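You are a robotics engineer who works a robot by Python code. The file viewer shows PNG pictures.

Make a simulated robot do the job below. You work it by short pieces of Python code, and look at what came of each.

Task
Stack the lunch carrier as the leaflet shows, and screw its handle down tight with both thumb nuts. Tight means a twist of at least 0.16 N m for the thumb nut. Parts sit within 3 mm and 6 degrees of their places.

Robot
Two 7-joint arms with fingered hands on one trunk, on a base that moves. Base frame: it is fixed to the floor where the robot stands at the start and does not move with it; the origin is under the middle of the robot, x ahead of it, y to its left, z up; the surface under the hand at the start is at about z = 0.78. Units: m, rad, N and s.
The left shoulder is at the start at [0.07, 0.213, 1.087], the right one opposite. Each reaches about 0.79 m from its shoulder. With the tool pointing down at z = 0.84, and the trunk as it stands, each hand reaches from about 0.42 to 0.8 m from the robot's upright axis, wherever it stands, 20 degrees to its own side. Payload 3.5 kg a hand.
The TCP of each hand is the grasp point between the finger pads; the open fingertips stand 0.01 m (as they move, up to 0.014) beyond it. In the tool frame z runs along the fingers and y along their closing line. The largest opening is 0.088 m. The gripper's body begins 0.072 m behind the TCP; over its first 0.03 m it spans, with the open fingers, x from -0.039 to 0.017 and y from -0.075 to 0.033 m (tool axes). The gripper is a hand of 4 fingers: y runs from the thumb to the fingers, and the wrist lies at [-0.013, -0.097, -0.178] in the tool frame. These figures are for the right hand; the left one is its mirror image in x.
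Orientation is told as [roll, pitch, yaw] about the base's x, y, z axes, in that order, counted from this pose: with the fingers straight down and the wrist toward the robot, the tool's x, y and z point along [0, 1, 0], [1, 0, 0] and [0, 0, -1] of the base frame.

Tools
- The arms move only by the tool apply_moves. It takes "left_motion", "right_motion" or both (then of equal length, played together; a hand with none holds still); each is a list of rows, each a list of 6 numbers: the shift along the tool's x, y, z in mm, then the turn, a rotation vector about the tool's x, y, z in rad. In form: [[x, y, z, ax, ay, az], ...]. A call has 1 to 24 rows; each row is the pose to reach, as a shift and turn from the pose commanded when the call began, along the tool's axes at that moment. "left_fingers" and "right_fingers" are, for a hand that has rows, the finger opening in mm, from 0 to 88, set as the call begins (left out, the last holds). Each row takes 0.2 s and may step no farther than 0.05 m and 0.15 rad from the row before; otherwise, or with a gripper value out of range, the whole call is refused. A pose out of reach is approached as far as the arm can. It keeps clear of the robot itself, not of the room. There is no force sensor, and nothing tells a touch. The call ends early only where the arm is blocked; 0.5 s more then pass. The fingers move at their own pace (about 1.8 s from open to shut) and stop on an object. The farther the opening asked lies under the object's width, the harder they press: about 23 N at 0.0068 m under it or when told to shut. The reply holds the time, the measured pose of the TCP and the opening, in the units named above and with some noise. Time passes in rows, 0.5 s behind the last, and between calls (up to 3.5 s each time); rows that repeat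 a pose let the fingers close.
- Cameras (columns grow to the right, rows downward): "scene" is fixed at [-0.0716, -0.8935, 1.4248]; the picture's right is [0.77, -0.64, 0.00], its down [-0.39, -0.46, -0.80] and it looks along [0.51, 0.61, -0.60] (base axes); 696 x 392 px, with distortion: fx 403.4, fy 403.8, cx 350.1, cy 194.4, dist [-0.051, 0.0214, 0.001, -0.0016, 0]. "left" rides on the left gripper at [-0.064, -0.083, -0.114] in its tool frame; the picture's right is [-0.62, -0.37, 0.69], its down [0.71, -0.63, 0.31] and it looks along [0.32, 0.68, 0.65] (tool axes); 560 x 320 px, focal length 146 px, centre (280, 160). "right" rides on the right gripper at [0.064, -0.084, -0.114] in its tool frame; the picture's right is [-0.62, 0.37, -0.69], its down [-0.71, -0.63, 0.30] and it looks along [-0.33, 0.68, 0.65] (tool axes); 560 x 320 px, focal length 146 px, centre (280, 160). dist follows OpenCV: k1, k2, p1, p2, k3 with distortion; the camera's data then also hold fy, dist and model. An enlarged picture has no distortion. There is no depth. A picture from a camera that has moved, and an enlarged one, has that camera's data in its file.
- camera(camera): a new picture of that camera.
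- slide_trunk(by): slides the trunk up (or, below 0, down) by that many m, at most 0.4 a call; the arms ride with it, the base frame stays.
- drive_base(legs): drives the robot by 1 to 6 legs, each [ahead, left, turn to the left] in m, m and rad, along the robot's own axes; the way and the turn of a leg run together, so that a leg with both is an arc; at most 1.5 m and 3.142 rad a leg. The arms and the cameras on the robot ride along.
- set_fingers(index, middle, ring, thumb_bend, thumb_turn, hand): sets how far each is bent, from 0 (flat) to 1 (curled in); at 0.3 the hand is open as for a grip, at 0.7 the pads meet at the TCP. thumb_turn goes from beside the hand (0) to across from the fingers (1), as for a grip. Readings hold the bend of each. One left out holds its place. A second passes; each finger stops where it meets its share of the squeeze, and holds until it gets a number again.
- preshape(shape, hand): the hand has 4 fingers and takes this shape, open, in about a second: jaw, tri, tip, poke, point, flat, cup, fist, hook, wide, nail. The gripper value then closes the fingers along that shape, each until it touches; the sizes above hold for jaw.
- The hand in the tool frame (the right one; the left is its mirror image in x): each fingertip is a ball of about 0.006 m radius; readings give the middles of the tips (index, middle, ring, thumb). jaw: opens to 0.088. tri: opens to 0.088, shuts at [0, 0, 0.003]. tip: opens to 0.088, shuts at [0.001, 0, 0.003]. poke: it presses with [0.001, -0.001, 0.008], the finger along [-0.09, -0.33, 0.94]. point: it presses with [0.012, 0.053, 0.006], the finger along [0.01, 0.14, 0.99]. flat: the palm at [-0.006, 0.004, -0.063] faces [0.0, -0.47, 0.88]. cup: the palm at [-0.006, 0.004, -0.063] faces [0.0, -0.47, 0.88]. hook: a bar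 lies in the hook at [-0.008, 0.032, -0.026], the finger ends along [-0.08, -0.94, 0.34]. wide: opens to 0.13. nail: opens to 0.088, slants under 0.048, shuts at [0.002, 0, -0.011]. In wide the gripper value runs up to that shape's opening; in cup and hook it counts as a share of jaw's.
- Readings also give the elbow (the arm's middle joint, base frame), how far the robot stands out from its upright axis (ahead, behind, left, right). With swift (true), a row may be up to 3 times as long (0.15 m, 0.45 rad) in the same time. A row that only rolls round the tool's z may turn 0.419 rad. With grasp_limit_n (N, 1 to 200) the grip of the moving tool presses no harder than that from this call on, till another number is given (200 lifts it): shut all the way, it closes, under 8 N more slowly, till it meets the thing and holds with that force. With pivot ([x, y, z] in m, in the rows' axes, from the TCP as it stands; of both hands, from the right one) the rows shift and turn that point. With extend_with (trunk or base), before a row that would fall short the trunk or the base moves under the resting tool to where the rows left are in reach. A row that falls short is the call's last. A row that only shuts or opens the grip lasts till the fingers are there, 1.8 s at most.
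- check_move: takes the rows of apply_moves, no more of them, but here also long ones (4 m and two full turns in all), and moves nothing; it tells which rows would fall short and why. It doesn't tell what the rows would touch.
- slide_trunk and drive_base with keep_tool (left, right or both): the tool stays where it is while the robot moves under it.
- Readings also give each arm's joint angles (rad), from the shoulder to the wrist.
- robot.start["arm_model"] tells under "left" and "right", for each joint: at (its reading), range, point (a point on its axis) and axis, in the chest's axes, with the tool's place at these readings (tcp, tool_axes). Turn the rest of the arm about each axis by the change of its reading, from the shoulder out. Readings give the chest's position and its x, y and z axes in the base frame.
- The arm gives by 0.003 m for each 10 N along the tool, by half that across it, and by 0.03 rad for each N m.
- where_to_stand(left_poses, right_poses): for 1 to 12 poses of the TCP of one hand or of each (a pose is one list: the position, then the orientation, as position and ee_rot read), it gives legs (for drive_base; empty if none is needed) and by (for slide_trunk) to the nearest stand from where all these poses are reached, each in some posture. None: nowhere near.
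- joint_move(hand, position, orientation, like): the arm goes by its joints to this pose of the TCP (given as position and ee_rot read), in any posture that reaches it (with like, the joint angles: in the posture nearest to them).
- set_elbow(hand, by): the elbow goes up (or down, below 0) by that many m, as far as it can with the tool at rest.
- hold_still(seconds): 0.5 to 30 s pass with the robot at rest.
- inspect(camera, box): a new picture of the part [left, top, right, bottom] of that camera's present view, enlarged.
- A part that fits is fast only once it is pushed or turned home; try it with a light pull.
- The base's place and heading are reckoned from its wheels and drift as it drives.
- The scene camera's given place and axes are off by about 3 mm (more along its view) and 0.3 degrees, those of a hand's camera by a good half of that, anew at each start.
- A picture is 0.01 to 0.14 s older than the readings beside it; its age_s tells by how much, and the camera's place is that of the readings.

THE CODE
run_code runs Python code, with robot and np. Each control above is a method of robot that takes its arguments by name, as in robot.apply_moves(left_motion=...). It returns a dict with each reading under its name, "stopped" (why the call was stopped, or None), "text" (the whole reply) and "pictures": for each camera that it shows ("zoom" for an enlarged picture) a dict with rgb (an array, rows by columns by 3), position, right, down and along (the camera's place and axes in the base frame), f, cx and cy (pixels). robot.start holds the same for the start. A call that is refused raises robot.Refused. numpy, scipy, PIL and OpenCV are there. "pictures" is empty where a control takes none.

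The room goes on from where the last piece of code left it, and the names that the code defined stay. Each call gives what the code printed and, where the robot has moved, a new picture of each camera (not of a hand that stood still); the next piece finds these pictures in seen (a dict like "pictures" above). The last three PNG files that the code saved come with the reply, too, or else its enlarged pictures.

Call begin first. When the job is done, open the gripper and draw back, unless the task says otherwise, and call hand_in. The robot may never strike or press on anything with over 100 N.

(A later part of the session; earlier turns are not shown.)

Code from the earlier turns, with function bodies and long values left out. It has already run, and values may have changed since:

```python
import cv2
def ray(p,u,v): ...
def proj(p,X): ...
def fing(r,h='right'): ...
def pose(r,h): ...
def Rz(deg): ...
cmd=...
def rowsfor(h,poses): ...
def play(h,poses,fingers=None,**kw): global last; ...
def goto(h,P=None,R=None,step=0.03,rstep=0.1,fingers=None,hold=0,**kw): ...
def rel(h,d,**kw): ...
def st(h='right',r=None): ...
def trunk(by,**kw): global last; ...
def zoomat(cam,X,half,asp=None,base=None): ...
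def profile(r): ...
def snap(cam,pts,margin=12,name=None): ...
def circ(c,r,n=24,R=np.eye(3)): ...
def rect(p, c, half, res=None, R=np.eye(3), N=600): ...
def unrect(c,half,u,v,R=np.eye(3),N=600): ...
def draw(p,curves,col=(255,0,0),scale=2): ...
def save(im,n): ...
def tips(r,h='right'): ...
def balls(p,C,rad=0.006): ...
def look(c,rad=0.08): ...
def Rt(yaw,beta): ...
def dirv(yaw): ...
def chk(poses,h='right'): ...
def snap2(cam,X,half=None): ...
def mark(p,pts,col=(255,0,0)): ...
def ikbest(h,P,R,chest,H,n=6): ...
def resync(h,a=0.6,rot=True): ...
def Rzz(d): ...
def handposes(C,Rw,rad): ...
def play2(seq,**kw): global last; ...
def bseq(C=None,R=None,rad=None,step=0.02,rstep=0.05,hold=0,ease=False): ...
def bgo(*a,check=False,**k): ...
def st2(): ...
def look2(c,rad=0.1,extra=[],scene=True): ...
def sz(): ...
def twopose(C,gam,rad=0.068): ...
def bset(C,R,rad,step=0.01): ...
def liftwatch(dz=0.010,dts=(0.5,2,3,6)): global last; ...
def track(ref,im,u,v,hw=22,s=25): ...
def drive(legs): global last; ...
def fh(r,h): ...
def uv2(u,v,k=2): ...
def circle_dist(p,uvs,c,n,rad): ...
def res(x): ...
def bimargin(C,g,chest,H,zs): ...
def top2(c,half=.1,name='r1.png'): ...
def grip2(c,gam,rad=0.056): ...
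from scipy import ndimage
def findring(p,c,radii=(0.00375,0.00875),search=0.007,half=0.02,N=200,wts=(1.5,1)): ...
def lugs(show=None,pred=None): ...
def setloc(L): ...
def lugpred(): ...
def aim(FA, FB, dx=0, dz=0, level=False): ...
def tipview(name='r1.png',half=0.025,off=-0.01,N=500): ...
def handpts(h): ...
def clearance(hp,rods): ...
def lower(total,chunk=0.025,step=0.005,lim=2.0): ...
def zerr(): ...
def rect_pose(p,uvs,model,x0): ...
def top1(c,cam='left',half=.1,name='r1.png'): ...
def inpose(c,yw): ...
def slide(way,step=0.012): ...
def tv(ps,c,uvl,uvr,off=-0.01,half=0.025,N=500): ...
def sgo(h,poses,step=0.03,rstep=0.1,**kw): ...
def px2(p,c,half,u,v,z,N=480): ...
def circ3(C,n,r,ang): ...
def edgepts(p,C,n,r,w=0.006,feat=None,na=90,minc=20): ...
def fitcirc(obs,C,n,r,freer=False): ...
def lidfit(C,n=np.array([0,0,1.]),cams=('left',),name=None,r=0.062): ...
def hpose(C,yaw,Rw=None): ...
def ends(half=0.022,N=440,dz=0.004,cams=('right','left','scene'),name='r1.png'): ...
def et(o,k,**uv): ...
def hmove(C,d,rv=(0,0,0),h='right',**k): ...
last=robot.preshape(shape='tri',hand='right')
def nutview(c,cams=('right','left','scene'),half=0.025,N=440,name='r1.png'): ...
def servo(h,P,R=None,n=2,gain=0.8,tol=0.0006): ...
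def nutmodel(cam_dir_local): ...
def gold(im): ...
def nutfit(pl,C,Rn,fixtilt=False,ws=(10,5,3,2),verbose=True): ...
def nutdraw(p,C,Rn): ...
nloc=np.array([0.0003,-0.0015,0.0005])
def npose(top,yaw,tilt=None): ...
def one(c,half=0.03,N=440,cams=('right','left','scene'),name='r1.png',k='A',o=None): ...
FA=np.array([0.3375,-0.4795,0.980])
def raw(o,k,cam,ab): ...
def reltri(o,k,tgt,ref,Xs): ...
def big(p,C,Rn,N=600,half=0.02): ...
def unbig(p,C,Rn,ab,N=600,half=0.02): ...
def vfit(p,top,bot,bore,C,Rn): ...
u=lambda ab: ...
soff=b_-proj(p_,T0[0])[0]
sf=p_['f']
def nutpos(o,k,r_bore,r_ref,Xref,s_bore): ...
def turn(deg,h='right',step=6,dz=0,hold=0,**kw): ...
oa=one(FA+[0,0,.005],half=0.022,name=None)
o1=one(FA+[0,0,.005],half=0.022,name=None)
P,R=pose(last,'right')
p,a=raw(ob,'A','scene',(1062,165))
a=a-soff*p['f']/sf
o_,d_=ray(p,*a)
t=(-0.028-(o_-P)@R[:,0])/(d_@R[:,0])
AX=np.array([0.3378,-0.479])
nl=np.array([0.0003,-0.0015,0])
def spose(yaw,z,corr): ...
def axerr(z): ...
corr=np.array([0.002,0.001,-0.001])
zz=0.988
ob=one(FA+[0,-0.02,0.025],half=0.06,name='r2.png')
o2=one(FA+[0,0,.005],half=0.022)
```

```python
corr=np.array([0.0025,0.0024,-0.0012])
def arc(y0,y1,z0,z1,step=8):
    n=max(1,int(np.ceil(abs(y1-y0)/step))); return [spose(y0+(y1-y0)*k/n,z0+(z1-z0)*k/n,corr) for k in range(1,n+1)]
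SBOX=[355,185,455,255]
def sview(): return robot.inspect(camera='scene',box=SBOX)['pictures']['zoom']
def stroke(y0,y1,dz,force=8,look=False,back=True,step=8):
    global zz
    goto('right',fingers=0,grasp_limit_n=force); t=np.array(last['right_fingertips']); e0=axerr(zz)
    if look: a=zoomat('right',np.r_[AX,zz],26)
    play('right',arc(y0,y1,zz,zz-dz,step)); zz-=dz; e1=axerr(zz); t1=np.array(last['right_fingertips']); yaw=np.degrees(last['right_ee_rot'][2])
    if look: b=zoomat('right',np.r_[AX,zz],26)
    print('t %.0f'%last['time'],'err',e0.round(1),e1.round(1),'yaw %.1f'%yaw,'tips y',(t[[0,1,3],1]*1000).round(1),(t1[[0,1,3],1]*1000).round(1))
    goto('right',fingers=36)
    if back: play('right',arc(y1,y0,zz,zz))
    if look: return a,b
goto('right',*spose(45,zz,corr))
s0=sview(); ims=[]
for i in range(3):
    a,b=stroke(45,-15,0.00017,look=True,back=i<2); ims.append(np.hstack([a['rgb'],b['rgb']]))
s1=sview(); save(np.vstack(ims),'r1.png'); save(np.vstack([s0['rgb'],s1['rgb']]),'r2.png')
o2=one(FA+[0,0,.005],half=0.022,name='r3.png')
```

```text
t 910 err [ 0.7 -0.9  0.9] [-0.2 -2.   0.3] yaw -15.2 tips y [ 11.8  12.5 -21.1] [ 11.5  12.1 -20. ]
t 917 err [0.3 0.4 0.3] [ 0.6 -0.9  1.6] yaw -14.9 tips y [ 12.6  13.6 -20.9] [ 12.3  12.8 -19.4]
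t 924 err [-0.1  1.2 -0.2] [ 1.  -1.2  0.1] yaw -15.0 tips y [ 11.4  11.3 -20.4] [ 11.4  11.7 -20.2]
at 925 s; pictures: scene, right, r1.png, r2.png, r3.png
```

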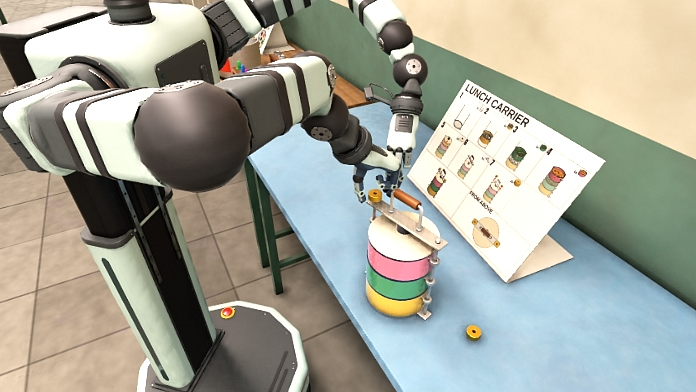

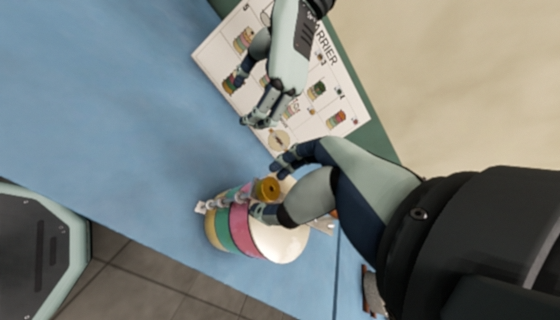

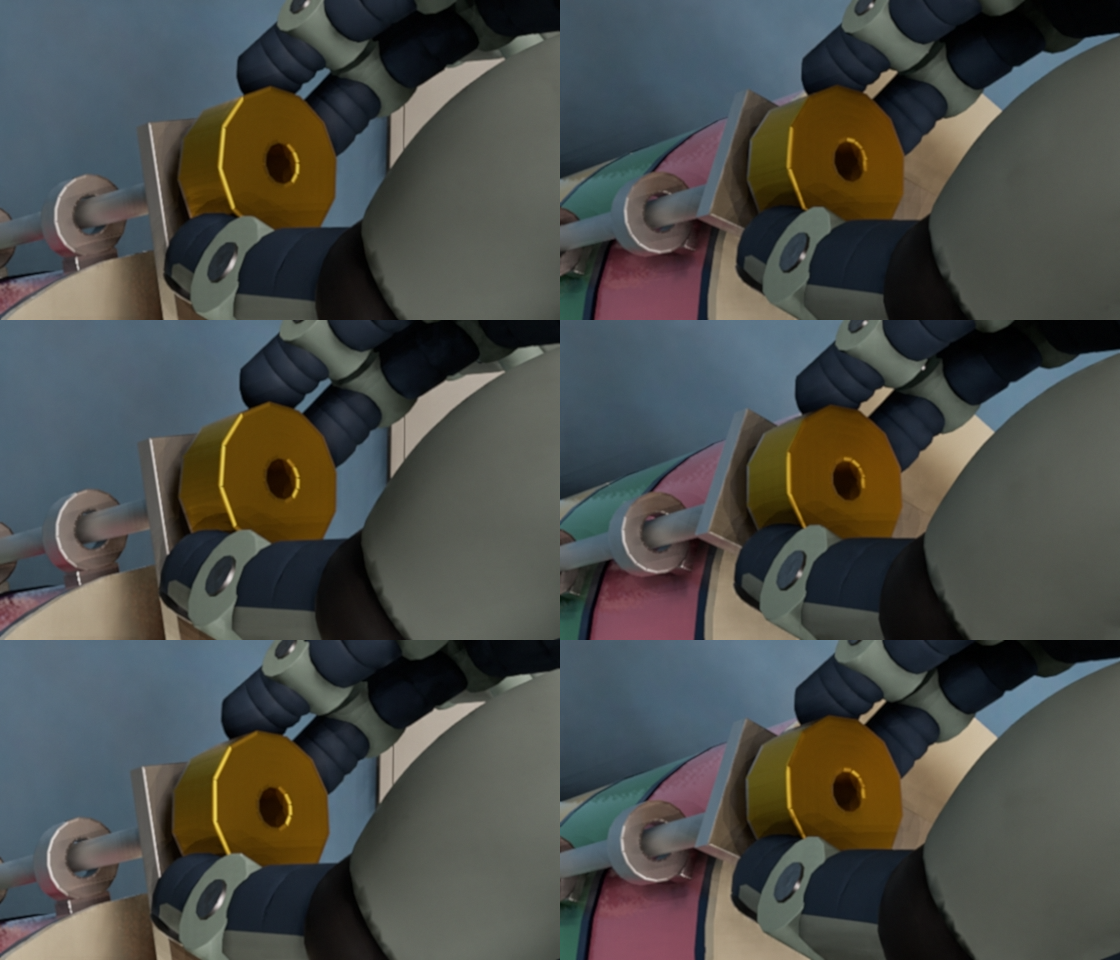

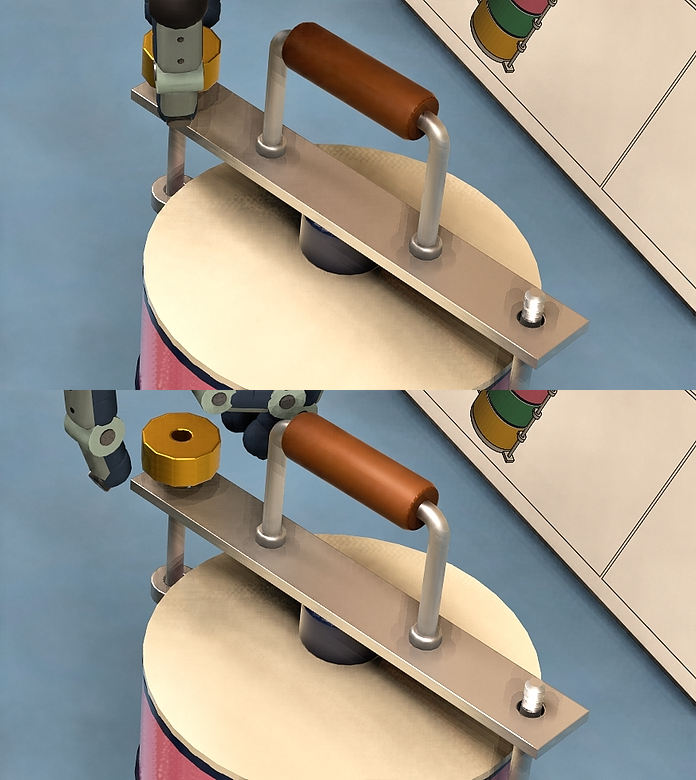

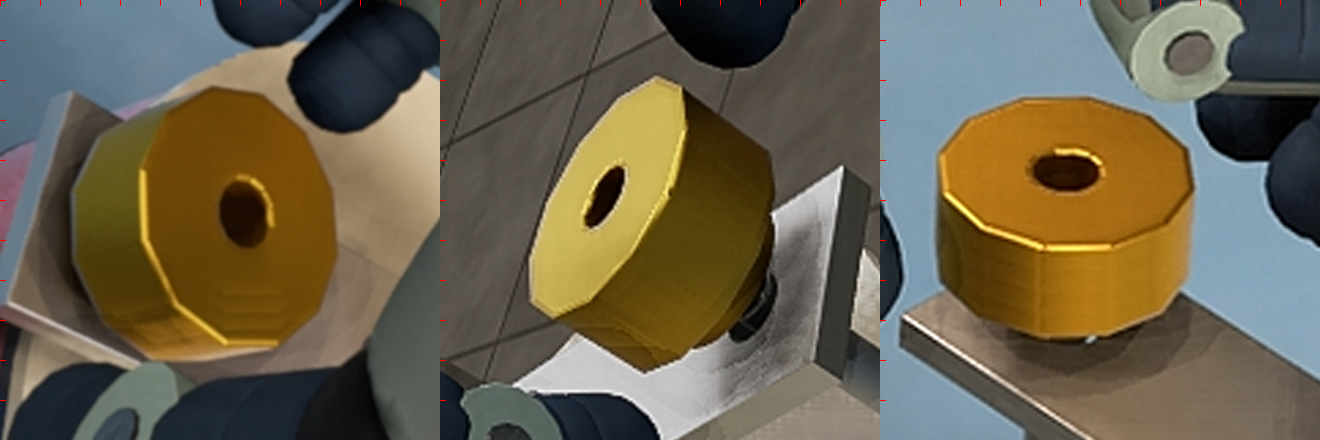

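```python
sref=s1['rgb']
def prog(s,nb=(181,45),refs=((140,97),(575,322),(272,145),(425,245))):
    im=s['rgb']; g=im.astype(float).sum(2)
    # bore: dark blob inside the golden top
    gd=gold(im)>0.45; sub=np.zeros_like(gd); sub[max(0,nb[1]-25):nb[1]+45,nb[0]-25:nb[0]+25]=True
    m=sub&(g<150)&(im[...,0]>im[...,2]); lab,n=ndimage.label(m)
    if n:
        i=1+np.argmax(ndimage.sum(m,lab,range(1,n+1))); cy,cx=ndimage.center_of_mass(lab==i)
    else: cx=cy=np.nan
    print('   bore',round(cx,1),round(cy,1),'refs',[track(sref,im,u,v,hw=12,s=14)[:2].tolist() for u,v in refs])
    return cx,cy
prog(s1)
for i in range(12):
    play('right',arc(-15,45,zz,zz)); stroke(45,-15,0.00017,back=False)
    if i%3==2: s1=sview(); prog(s1)
o2=one(FA+[0,0,.005],half=0.022,name='r3.png'); print(zz)
```

```text
bore 180.9 45.3 refs [[-0.0, -0.0], [-0.0, 0.0], [0.02, -0.01], [0.01, -0.0]]
t 931 err [-0.3  1.8 -0.2] [ 0.2 -0.8  0.6] yaw -15.2 tips y [ 11.7  11.4 -22. ] [ 12.4  12.  -19.4]
t 938 err [1.1 0.7 1.8] [-0.1 -0.7  0. ] yaw -15.0 tips y [ 12.   12.  -22.8] [ 11.3  12.  -20. ]
t 945 err [ 0.  -0.7 -1.2] [ 0.2 -0.7  0.5] yaw -14.9 tips y [ 12.5  13.4 -21.1] [ 11.2  12.8 -20.6]
   bore 180.2 46.7 refs [[1.9, 2.03], [-0.18, -0.22], [-0.61, 0.02], [-0.18, 0.03]]
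t 953 err [-0.8 -0.7  0.3] [ 0.9 -0.5 -0.2] yaw -15.2 tips y [ 11.2  10.9 -20.1] [ 11.2  11.5 -20.1]
t 960 err [-1.4  0.3 -1. ] [-0.3 -0.3 -0.7] yaw -15.0 tips y [ 11.4  12.4 -21.2] [ 10.5  12.4 -20.3]
t 967 err [ 0.8 -0.4 -0. ] [-1.  -0.5  0.6] yaw -14.8 tips y [ 13.4  12.6 -20.5] [ 11.8  13.  -19. ]
   bore 178.9 48.0 refs [[-1.07, 1.03], [-0.35, -0.96], [-1.5, -0.01], [-0.36, -0.1]]
t 974 err [-0.6  0.2  0.2] [-0.9 -1.6 -0.4] yaw -15.0 tips y [ 13.3  12.4 -19.6] [ 13.3  13.2 -18.6]
t 981 err [-0.2  0.7 -0.5] [ 0.5  0.7 -0.1] yaw -15.2 tips y [ 11.   11.9 -22. ] [ 11.6  11.9 -19.6]
t 988 err [ 0.6  0.3 -0.5] [-0.8 -0.8  0.4] yaw -15.1 tips y [ 13.3  11.9 -19.8] [ 12.   11.9 -19.6]
   bore 177.8 49.4 refs [[1.99, 4.0], [-0.81, -1.37], [-2.38, 0.19], [-1.5, -0.61]]
t 995 err [-0.5  0.   0.4] [-0.8 -0.3  0.6] yaw -15.2 tips y [ 13.4  12.2 -22.3] [ 12.2  13.6 -19.8]
t 1002 err [-0.7  1.1  0.1] [-0.5 -0.9  0.4] yaw -14.9 tips y [ 12.3  11.9 -20.9] [ 11.8  11.4 -19.5]
t 1009 err [ 0.3  0.2 -0.5] [ 0.1 -0.8 -0.1] yaw -15.1 tips y [ 12.2  12.5 -20.7] [ 12.   13.2 -19.8]
   bore 177.5 50.7 refs [[0.14, 2.96], [-0.87, -1.43], [-2.63, 0.03], [-1.61, -0.91]]
0.9854499999999999
at 1010 s; pictures: scene, right, r3.png
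```

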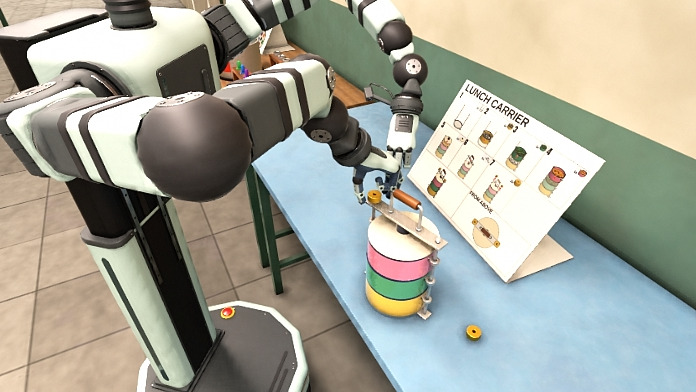

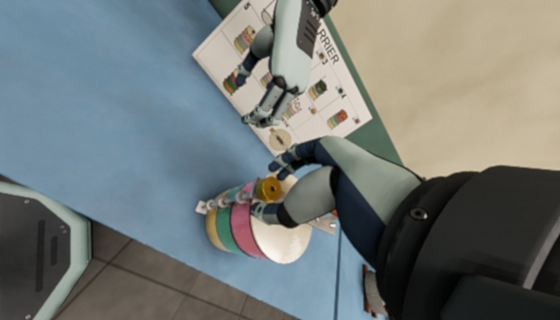

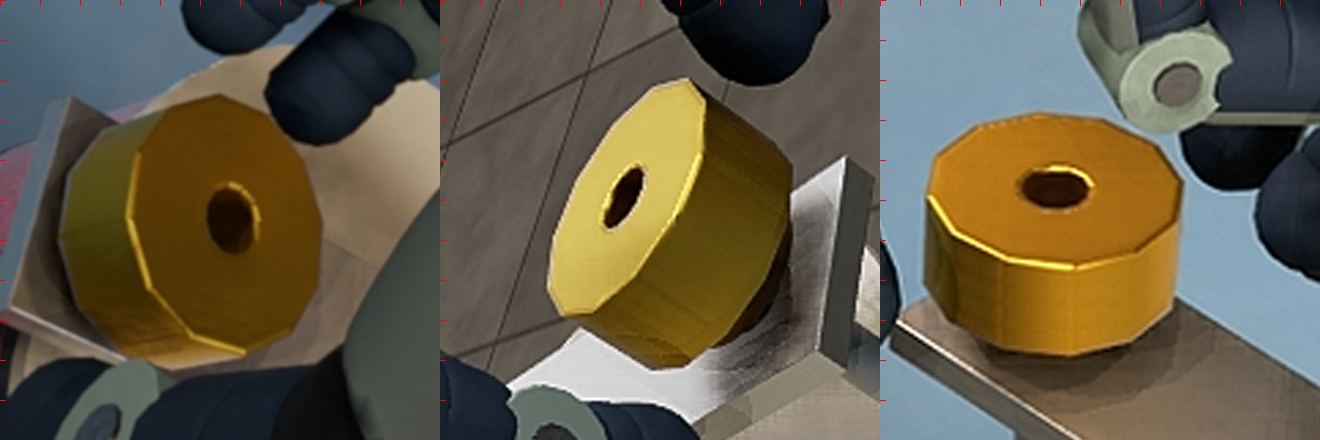

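```python
corr=np.array([0.0026,0.0021,-0.0012])
REFS=((575,322),(272,145),(425,245))
for i in range(15):
    play('right',arc(-15,45,zz,zz)); stroke(45,-15,0.00017,back=False)
    if i%3==2: s1=sview(); prog(s1,refs=REFS)
o2=one(FA+[0,0,.002],half=0.022,name='r3.png'); print(zz)
ob=one(FA+[0,-0.02,0.02],half=0.06,name='r2.png')
```

```text
t 1016 err [0.3 0.5 0.1] [ 1.  -1.1 -0.3] yaw -15.2 tips y [ 12.2  11.8 -22.1] [ 11.6  10.7 -21.3]
t 1023 err [-0.6  0.5 -0.3] [-0.7 -0.2  0.4] yaw -15.0 tips y [ 10.9  11.8 -21.2] [ 10.9  11.8 -19.7]
t 1030 err [-0.6  1.4 -0.2] [-1.  -0.1  0.1] yaw -15.0 tips y [ 12.2  12.4 -20.9] [ 12.2  13.3 -19.7]
   bore 177.3 51.8 refs [[-0.92, -1.49], [-2.85, 0.14], [-1.71, -0.86]]
t 1037 err [-0.4 -0.5 -0.9] [ 0.  -0.   0.4] yaw -15.2 tips y [ 11.2  12.4 -21.1] [ 11.2  12.6 -19.8]
t 1044 err [-0.6 -1.1 -0.6] [-1.8 -1.3 -0.6] yaw -15.2 tips y [ 12.7  11.9 -20.5] [ 11.8  12.1 -20.7]
t 1051 err [-1.7  0.5 -0.7] [-0.4 -0.6 -0. ] yaw -15.1 tips y [ 11.9  12.8 -19.8] [ 10.   12.2 -19.1]
   bore 177.1 52.9 refs [[-0.62, -1.5], [-2.94, 0.18], [-1.76, -0.85]]
t 1059 err [-0.3 -0.  -0.1] [-0.7 -0.9 -0.7] yaw -15.0 tips y [ 11.9  11.1 -20.9] [ 11.6  11.  -20.9]
t 1066 err [-0.7 -0.4 -0.6] [-1.2  0.1 -0.1] yaw -14.8 tips y [ 11.7  13.5 -20.9] [ 12.1  12.9 -20.4]
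t 1074 err [-1.6  0.1  0. ] [-0.1 -0.5  0.1] yaw -15.0 tips y [ 13.6  11.6 -20.6] [ 11.8  12.4 -19.8]
   bore 176.3 54.5 refs [[-0.97, -2.1], [-3.63, 0.09], [-1.83, -1.01]]
t 1081 err [-1.8 -0.1 -2.3] [-0.2 -0.3 -1. ] yaw -14.6 tips y [ 12.1  13.1 -19.3] [ 10.9  12.8 -19.5]
t 1088 err [-0.1 -0.4  0.1] [-0.5 -0.5  0.6] yaw -14.7 tips y [ 12.7  12.6 -21.2] [ 11.6  12.2 -19.9]
t 1096 err [-2.  -0.1  0.1] [-1.6 -2.3  1.6] yaw -15.1 tips y [ 13.4  13.2 -18.7] [ 12.6  10.  -17.9]
   bore 172.7 50.7 refs [[-14.0, 2.61], [-10.76, -0.13], [-14.0, 1.45]]
t 1103 err [-0.2 -0.3  0.1] [-1.9 -2.3  0.5] yaw -15.0 tips y [ 14.4  13.2 -19.3] [ 15.9   8.9 -15.2]
t 1110 err [-0.9 -0.7 -2.1] [-3.  -3.2 -1.7] yaw -15.0 tips y [ 19.   14.9 -15.8] [ 16.9  10.2 -12.2]
t 1118 err [-1.4 -0.4 -1.4] [-1.5 -0.9 -0.2] yaw -14.8 tips y [ 20.8  16.1 -13.3] [17.   9.8 -8.7]
   bore 175.1 85.9 refs [[-10.07, -14.0], [-14.0, -9.15], [-1.82, -11.2]]
0.9828999999999999
at 1118 s; pictures: scene, r3.png, r2.png
```

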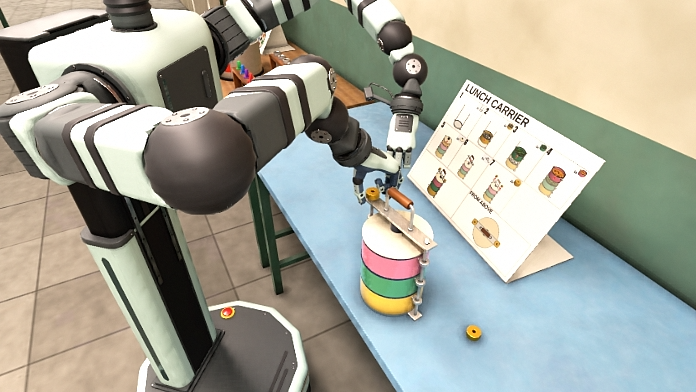

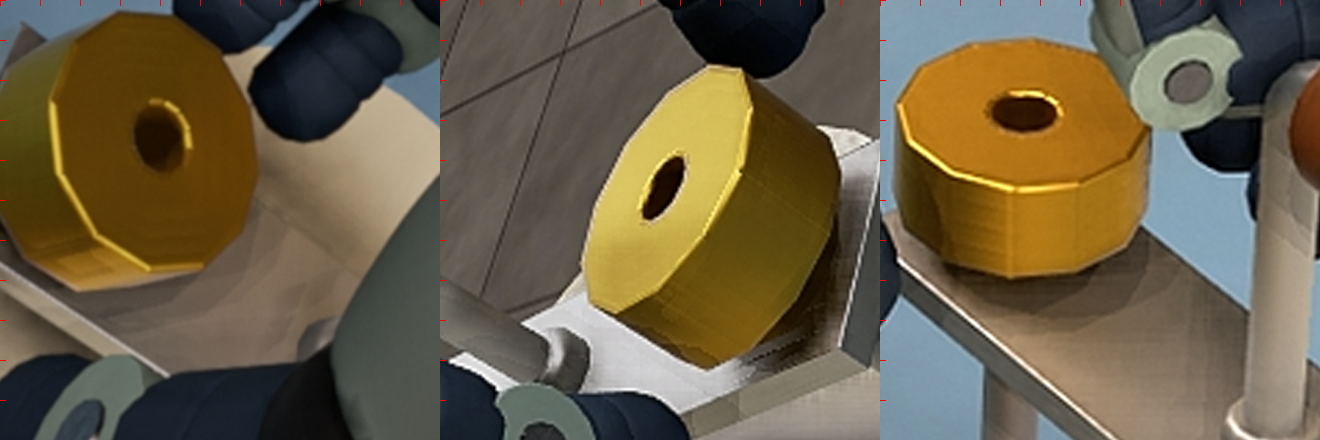

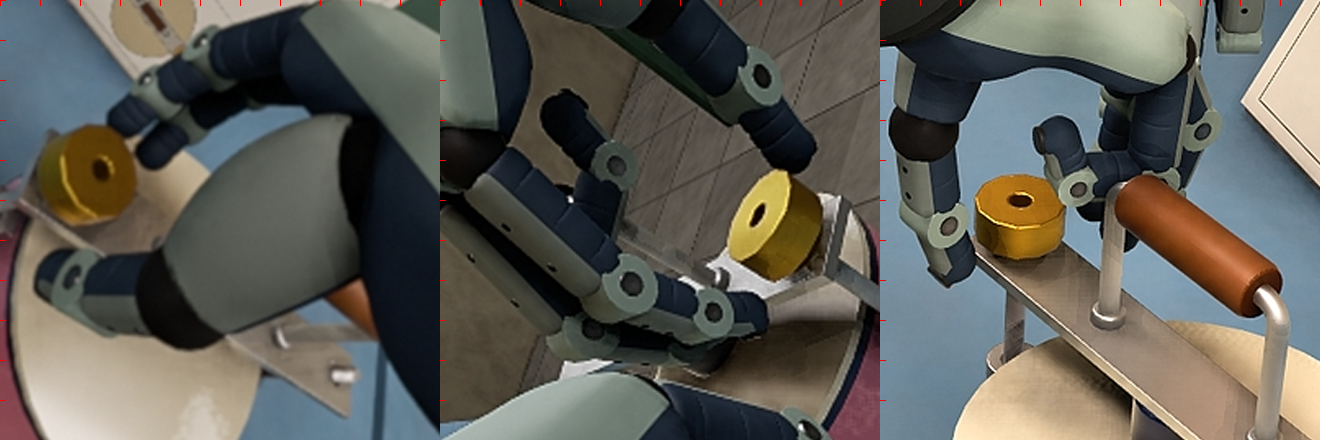

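```python
goto('right',cmd['right'][0]+[0.002,0.004,0.004])
goto('right',cmd['right'][0]+[0,0,0.07],step=0.008,hold=1); st('right')
s=snap('scene',np.r_[circ([0.33,-0.55,0.78],.11),circ([0.33,-0.55,1.02],.1)],margin=2); save(s['rgb'],'r1.png')
FA_=FA+[0,0.007,0]
o2=one(FA_+[0,0,-.003],half=0.022,name='r2.png')
o3=one(np.array([0.315,-0.612,0.975]),half=0.03,name='r3.png',k='B')
```

```text
right t 1121.3 P [0.3396, -0.4762, 1.0573] rpy [-0.003, 0.0, -0.258] err mm [-4.2 -2.6  1.6] w 0.0367 q [1.92, 0.41, 1.609, 2.005, 1.216, 0.166, -0.614] elb [0.0102, -0.5731, 1.2846]
at 1121 s; pictures: scene, right, r1.png, r2.png, r3.png
```

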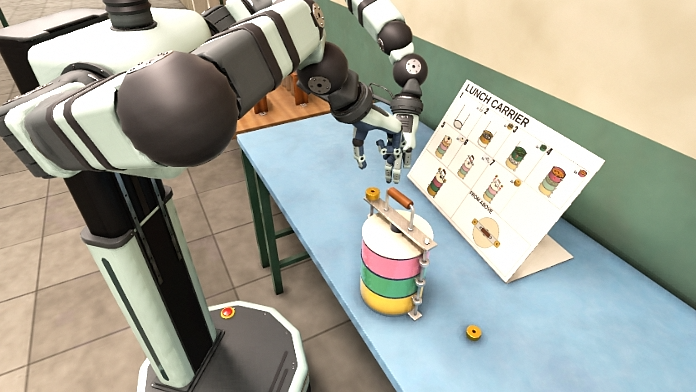

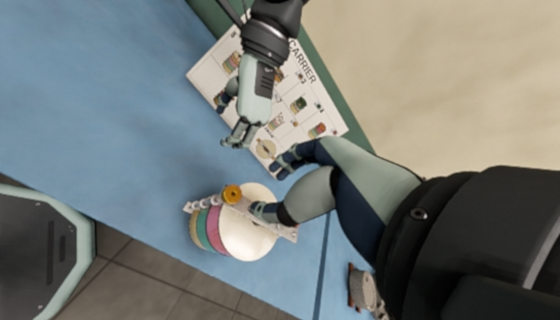

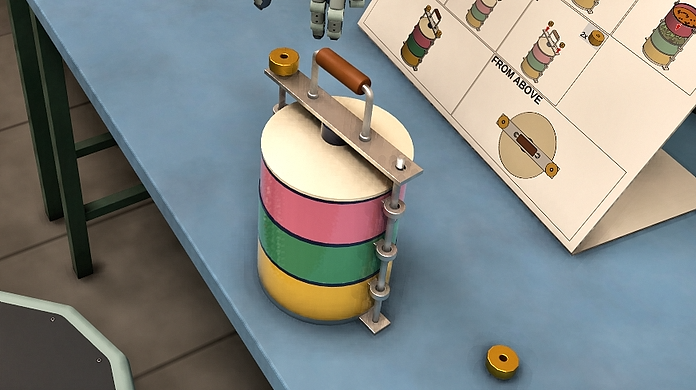

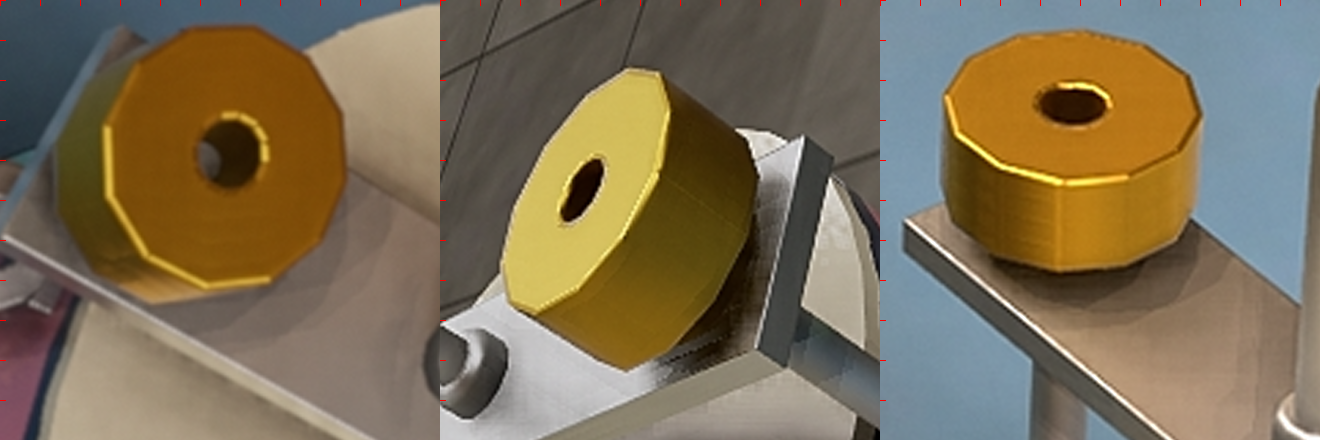

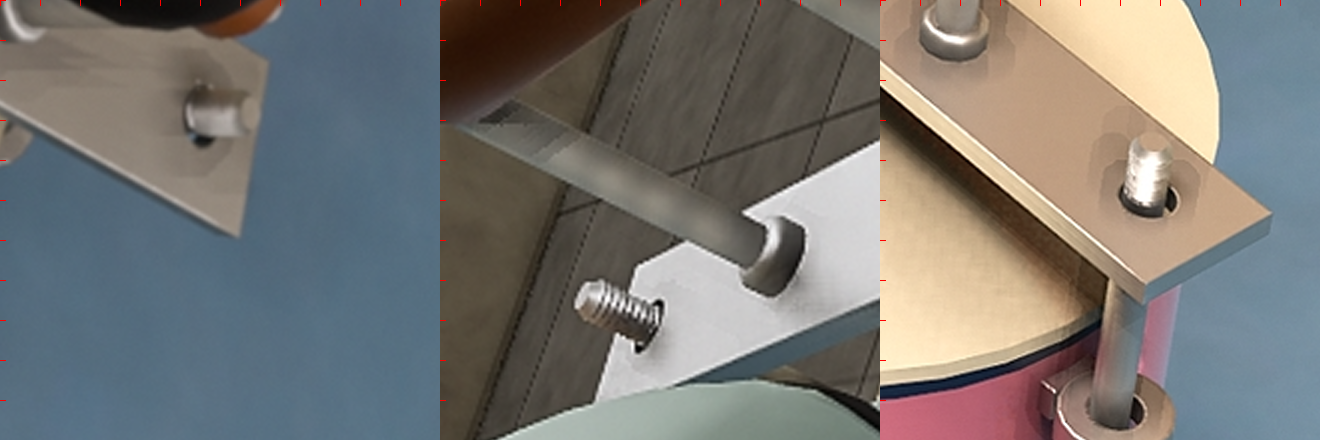

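```python
nt=et(o2,'A',right=(231,150),left=(581,191),scene=(1074,104)); c1=et(o2,'A',right=(3,238),left=(803,136),scene=(904,220)); c2=et(o2,'A',left=(755,347),right=(116,27))
tb=et(o3,'B',right=(246,108),left=(583,300),scene=(1152,143)); c3=et(o3,'B',right=(269,62),scene=(1272,212)); c4=et(o3,'B',right=(241,236),scene=(1143,287))
for x in (nt,c1,c2,tb,c3,c4): print(x)
d=nt[0]-tb[0]; print('yaw',np.degrees(np.arctan2(d[1],d[0]))-90,'mid',(nt[0]+tb[0])/2)
z=robot.inspect(camera='left',box=[245,92,285,116])['pictures']['zoom']; save(cv2.resize(z['rgb'],None,fx=2,fy=2,interpolation=cv2.INTER_CUBIC),'r1.png')
```

```text
(array([ 0.341 , -0.4674,  0.9873]), [array([3.7, 0.3]), array([ 8.1, -7.4]), array([ 6.8, -1.1])])
(array([ 0.3292, -0.4559,  0.9715]), [array([3.1, 0.8]), array([ 7.3, -8. ]), array([ 7.3, -0.5])])
(array([ 0.3538, -0.4583,  0.9713]), [array([ 6.7, -3.6]), array([ 7.9, -1.6])])
(array([ 0.3292, -0.6101,  0.9803]), [array([ 3.6, -1.4]), array([ 6.6, -3.5]), array([ 5.8, -2.4])])
(array([ 0.3383, -0.6234,  0.9705]), [array([-0.1,  0. ]), array([0.1, 0. ])])
(array([ 0.3145, -0.6216,  0.9703]), [array([-1.2,  1.3]), array([ 1.9, -1.1])])
yaw -4.729946432110992 mid [ 0.3351 -0.5388  0.9838]
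at 1121 s; pictures: r1.png
```

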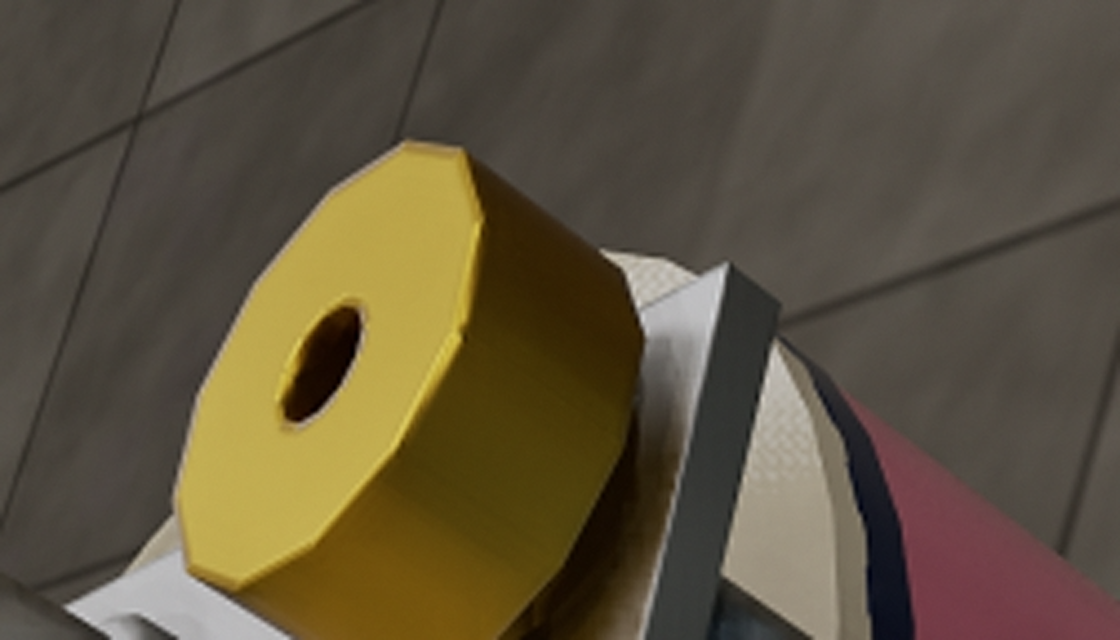

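```python
FA=np.array([0.341,-0.4674,0.981]); FB=np.array([0.3292,-0.6101,0.9803])
sgo('left',[(np.array([0.46,-0.46,0.862]),Rz(-150))],step=0.02); goto('left',hold=1)
def upright(cam,c,half,N=700,asp=1.6):
    p=snap(cam,np.r_[circ(c,half*asp),circ(c+[0,0,half],half),circ(c-[0,0,half],half)],margin=1)
    d=c-p['position']; d/=np.linalg.norm(d); r=np.cross(d,[0,0,1]); r/=np.linalg.norm(r); u=np.cross(r,d)
    W=int(N*asp); U,V=np.meshgrid((np.arange(W)-W/2)*2*half/N,(np.arange(N)-N/2)*2*half/N)
    uv=proj(p,(c+U[...,None]*r-V[...,None]*u).reshape(-1,3)).reshape(N,W,2).astype(np.float32)
    im=cv2.remap(p['rgb'],uv[...,0],uv[...,1],cv2.INTER_CUBIC); print('cam',p['position'].round(3),'px/mm',N/2/half/1000); return im
save(upright('left',FA-[0,0,.005],0.02),'r1.png')
save(upright('left',(FA+FB)/2-[0,0,.01],0.06,N=600,asp=2),'r2.png')
```

```text
left t 1122.8 P [0.4603, -0.4642, 0.8623] rpy [0.0, 0.001, -2.617] err mm [ 0.3 -4.2  0.3] w 0.0448 q [1.847, 0.463, 0.623, 1.443, 0.134, -0.667, -1.929] elb [0.5264, -0.2025, 1.2355]
cam [ 0.5   -0.366  0.977] px/mm 17.5
cam [ 0.5   -0.366  0.977] px/mm 5.0
at 1123 s; pictures: scene, left, r1.png, r2.png
```

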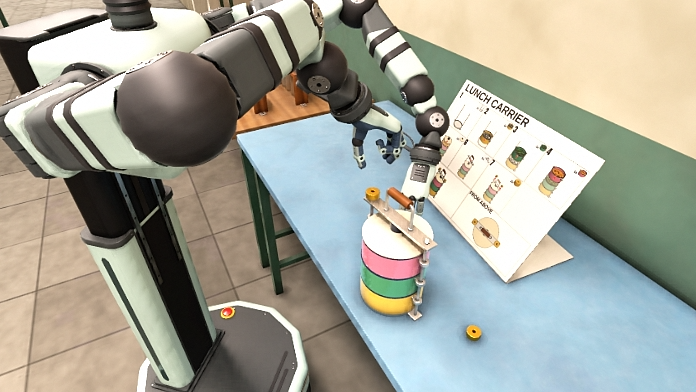

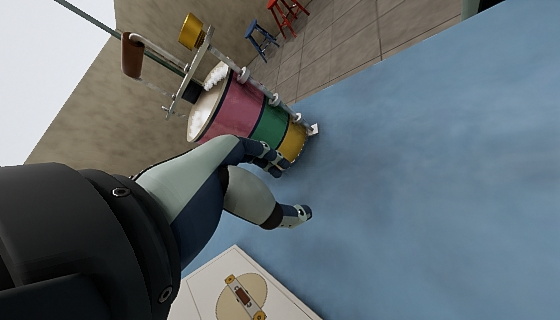

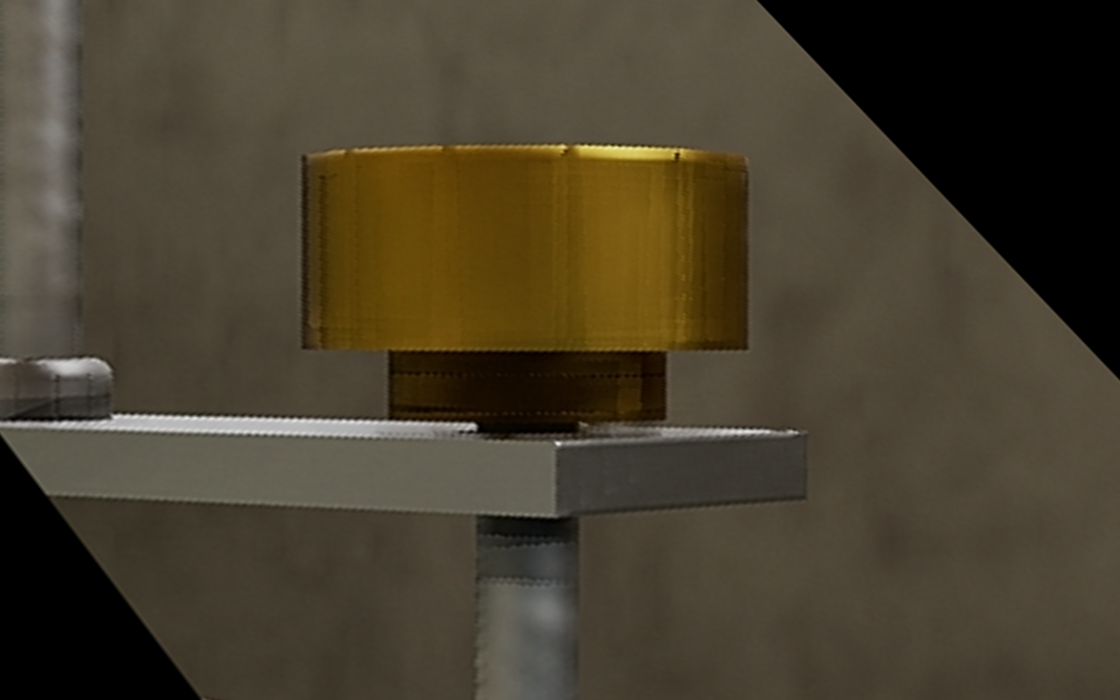

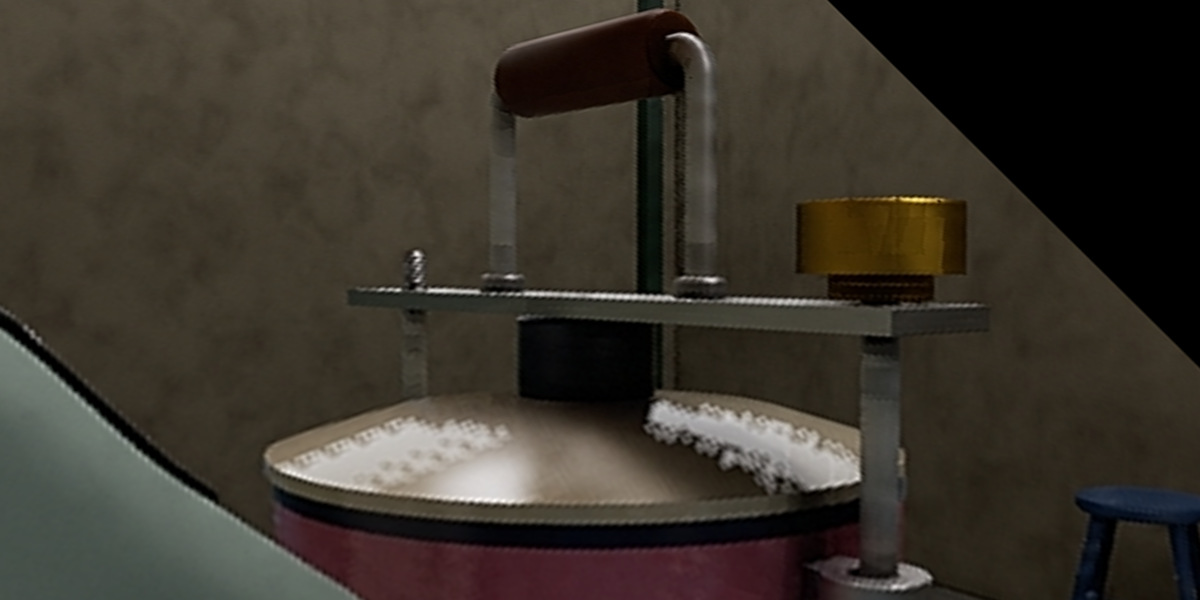

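```python
sgo('left',[(np.array([0.48,-0.44,0.95]),Rz(-140)),(np.array([0.50,-0.40,1.03]),Rz(-110))])
sgo('right',[(np.array([0.30,-0.56,1.10]),Rz(10))])
drive([[0.081,-0.089,0.156]])
for h in cmd: resync(h)
st2(); print([l for l in last['text'].split('\n') if l.startswith(('robot x','chest p','trunk'))])
n1=np.array([0.375,-0.714,0.795])
for yw in (30,45):
    print(chk([(np.array([0.37,-0.72,1.06]),Rz(20)),(np.array([0.38,-0.73,0.92]),Rz(yw)),(n1+[0,0,.045],Rz(yw)),(n1,Rz(yw))],'right'))
```

```text
left t 1127.1 P [0.4982, -0.4016, 1.0297] rpy [-0.001, 0.001, -1.925] err mm [-1.8 -1.6 -0.3] w 0.0448 q [2.436, 0.874, 0.648, 1.965, 0.497, -0.351, -1.375] elb [0.5359, -0.0472, 1.3263]
right t 1128.7 P [0.2958, -0.5628, 1.1001] rpy [0.002, 0.001, 0.178] err mm [-4.2 -2.8  0.1] w 0.0367 q [1.934, 0.674, 1.621, 1.751, 1.117, -0.3, -1.422] elb [-0.0593, -0.5893, 1.2753]
drive None [0.0468, -0.2436, -0.786] t 1130.5
left t 1130.5 P [0.5171, -0.4528, 1.0312] rpy [0.001, 0.001, -1.765] err mm [-1.3 -0.9  0.5] w 0.0448 q [2.44, 0.874, 0.649, 1.972, 0.501, -0.344, -1.367] elb [0.5016, -0.0965, 1.3259]
right t 1130.5 P [0.3444, -0.6409, 1.0998] rpy [0.002, -0.001, 0.33] err mm [-1.3 -0.5 -0.1] w 0.0367 q [1.934, 0.675, 1.621, 1.756, 1.119, -0.298, -1.417] elb [-0.0058, -0.7225, 1.2726]
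['trunk travel left (down, up): [-0.75, 0.09]', 'robot x, y, heading: [0.0468, -0.2436, -0.786]', 'chest position: [0.0477, -0.2463, 1.1869]']
every row is in reach
every row is in reach
at 1131 s; pictures: scene, right, left
```

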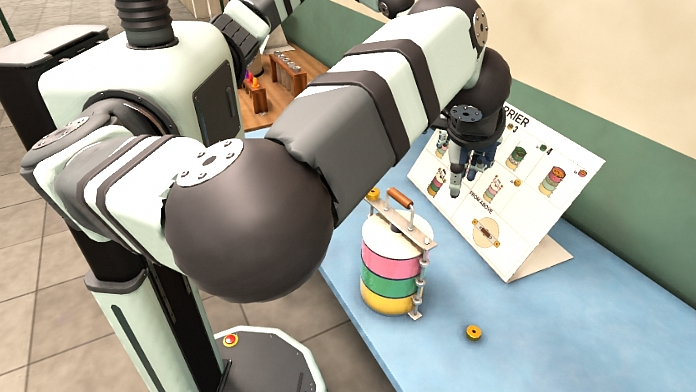

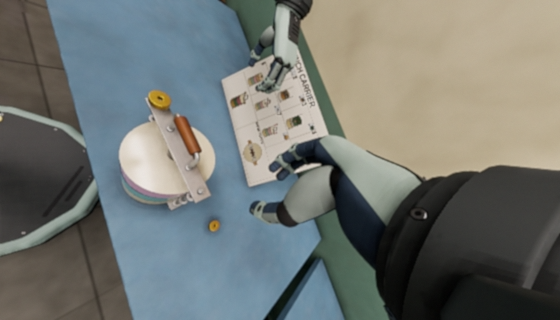

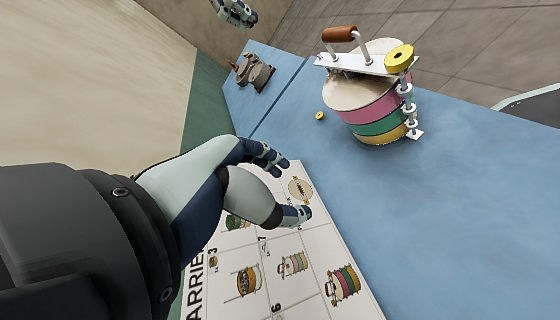

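```python
sgo('right',[(np.array([0.37,-0.72,1.06]),Rz(25)),(np.array([0.38,-0.73,0.92]),Rz(40))],fingers=46)
sgo('right',[(n1+[0.002,0,.04],Rz(40))],step=0.02); goto('right',hold=1); fing(last,'right')
pp=nutview(n1,cams=('right','scene'))
```

```text
right t 1133.2 P [0.3776, -0.7299, 0.9199] rpy [-0.002, -0.001, 0.697] err mm [-2.4  0.1 -0.1] w 0.0452 q [1.667, 0.457, 1.246, 1.098, 0.826, -0.641, -2.182] elb [0.0642, -0.7154, 1.2]
right t 1134.6 P [0.3752, -0.7147, 0.8368] rpy [0.001, 0.001, 0.697] err mm [-1.8 -0.7  1.8] w 0.0452 q [1.477, 0.426, 1.26, 1.04, 0.731, -0.548, -2.244] elb [0.0711, -0.7076, 1.1504]
tri 0.0452 [0.5, 0.5, 0.95, 0.49, 1.0] [[0.0071, 0.028, 0.0019], [-0.0077, 0.0295, 0.003], [-0.021, -0.0053, -0.046], [0.001, -0.0303, 0.0035]]
at 1135 s; pictures: scene, right, r1.png
```

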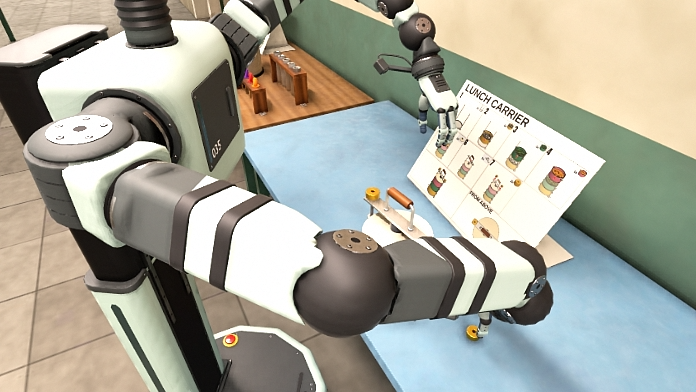

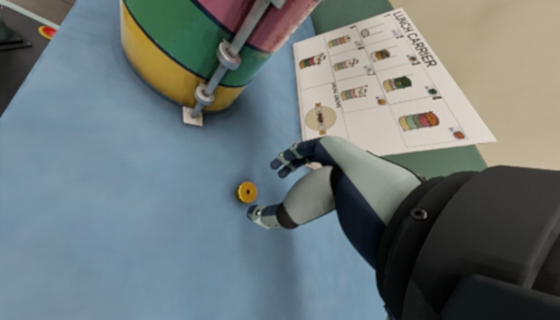

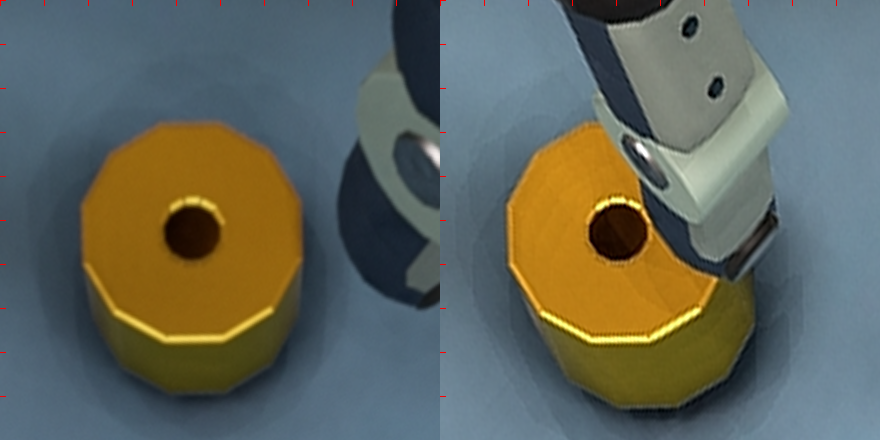

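```python
n1=np.array([0.3738,-0.7110,0.7925]); Rn2=Rz(30); Pg=n1+Rn2@[0,0.0015,0]
goto('right',Pg+[0.002,0.001,.014],Rn2,step=0.008,rstep=0.06,hold=1); servo('right',Pg+[0,0,.014])
goto('right',cmd['right'][0]-[0,0,.0145],step=0.004,hold=1); st('right'); print(pose(last,'right')[0]-Pg)
P,R=pose(last,'right'); p0=zoomat('right',P,30)
goto('right',fingers=0,grasp_limit_n=10); fing(last,'right'); goto('right',hold=1); fing(last,'right')
P,R=pose(last,'right'); p1=zoomat('right',P,30)
goto('right',cmd['right'][0]+[0,0,.024],step=0.008,hold=1); fing(last,'right')
P,R=pose(last,'right'); p2=zoomat('right',P,30)
save(np.vstack([p0['rgb'],p1['rgb'],p2['rgb']]),'r1.png')
s=zoomat('scene',P,20); save(s['rgb'],'r2.png')
```

```text
servo right [ 1.1  0.3 -1.2]
right t 1138.9 P [0.3762, -0.7117, 0.7923] rpy [0.002, 0.007, 0.528] err mm [-2.  -2.2  1.5] w 0.0452 q [1.361, 0.449, 1.297, 1.077, 0.625, -0.374, -2.122] elb [0.0598, -0.7055, 1.1216]
[ 0.0011 -0.0015 -0.0002]
tri 0.0186 [0.62, 0.61, 0.96, 0.61, 1.0] [[0.0071, 0.0146, 0.0028], [-0.0066, 0.015, 0.0047], [-0.0211, -0.0053, -0.0469], [0.0005, -0.017, 0.003]]
tri 0.0194 [0.63, 0.61, 1.0, 0.6, 1.0] [[0.0081, 0.0135, 0.0029], [-0.0084, 0.0153, 0.0046], [-0.0211, -0.0052, -0.053], [-0.0003, -0.0173, 0.0022]]
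tri 0.0191 [0.63, 0.62, 1.0, 0.61, 1.0] [[0.0068, 0.0142, 0.0031], [-0.0084, 0.015, 0.0031], [-0.0212, -0.0036, -0.0548], [-0.0003, -0.0173, 0.0022]]
at 1143 s; pictures: scene, right, r1.png, r2.png
```

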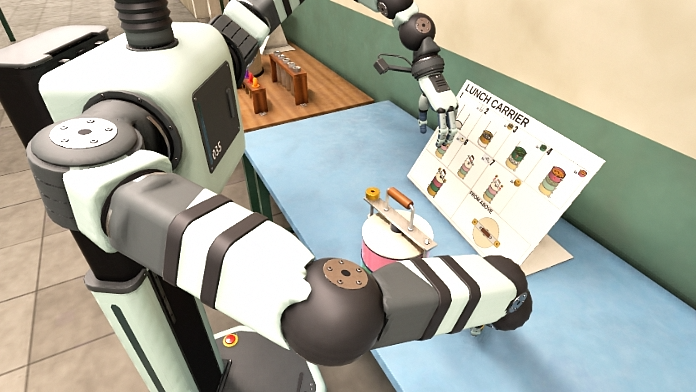

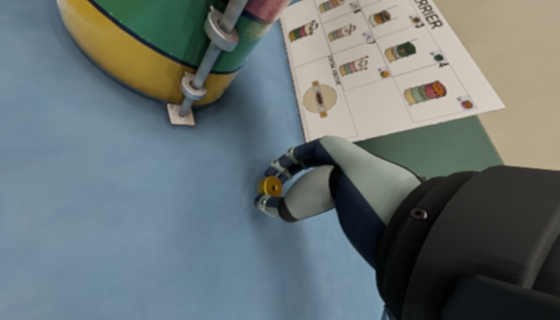

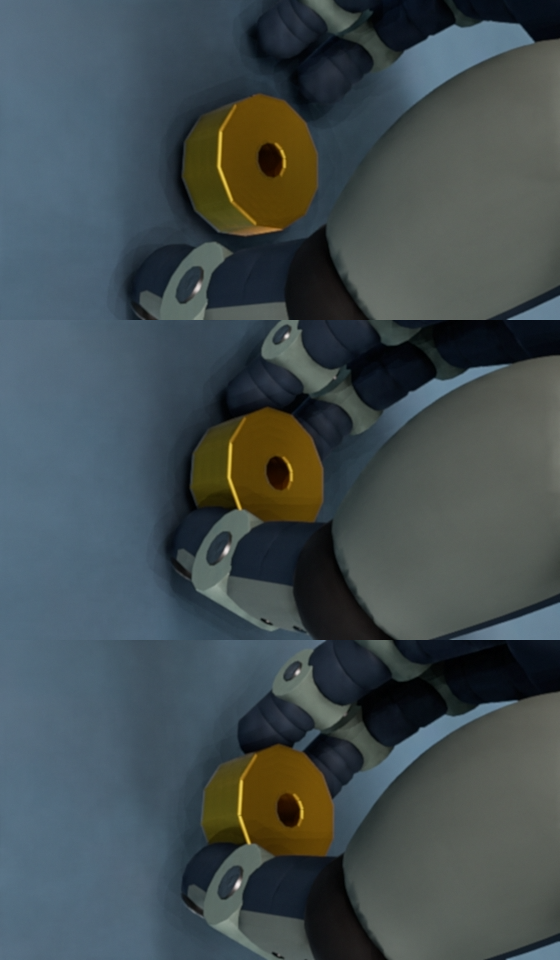

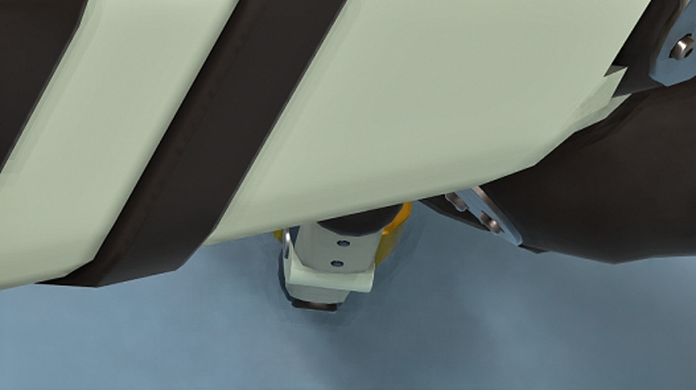

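```python
nloc=np.array([0.0003,-0.0015,-0.002]); NH=0.011
sgo('right',[(np.array([0.375,-0.72,0.92]),Rz(30)),(np.array([0.36,-0.70,1.04]),Rz(15)),npose(FB+[0.002,0,.05],-5)],step=0.02)
sgo('left',[(np.array([0.49,-0.53,0.98]),Rz(-140)),(np.array([0.47,-0.58,0.872]),Rz(-155))],step=0.025); goto('left',hold=1)
oB0=one(FB,half=0.022,k='B')
save(upright('left',FB+[0,0,.02],0.04),'r2.png')
```

```text
right t 1147.8 P [0.3305, -0.6119, 1.0264] rpy [-0.001, 0.002, -0.087] err mm [-2.2 -1.4 -1.9] w 0.0191 q [1.794, 0.672, 1.623, 2.084, 1.169, 0.188, -0.848] elb [0.0037, -0.7272, 1.2463]
left t 1151.9 P [0.4706, -0.58, 0.874] rpy [-0.004, 0.002, -2.704] err mm [0.6 0.  2. ] w 0.0448 q [1.759, 0.202, 0.625, 1.101, 0.08, -0.944, -1.96] elb [0.48, -0.3179, 1.2202]
cam [ 0.52  -0.487  0.989] px/mm 8.75
at 1153 s; pictures: scene, right, left, r1.png, r2.png
```

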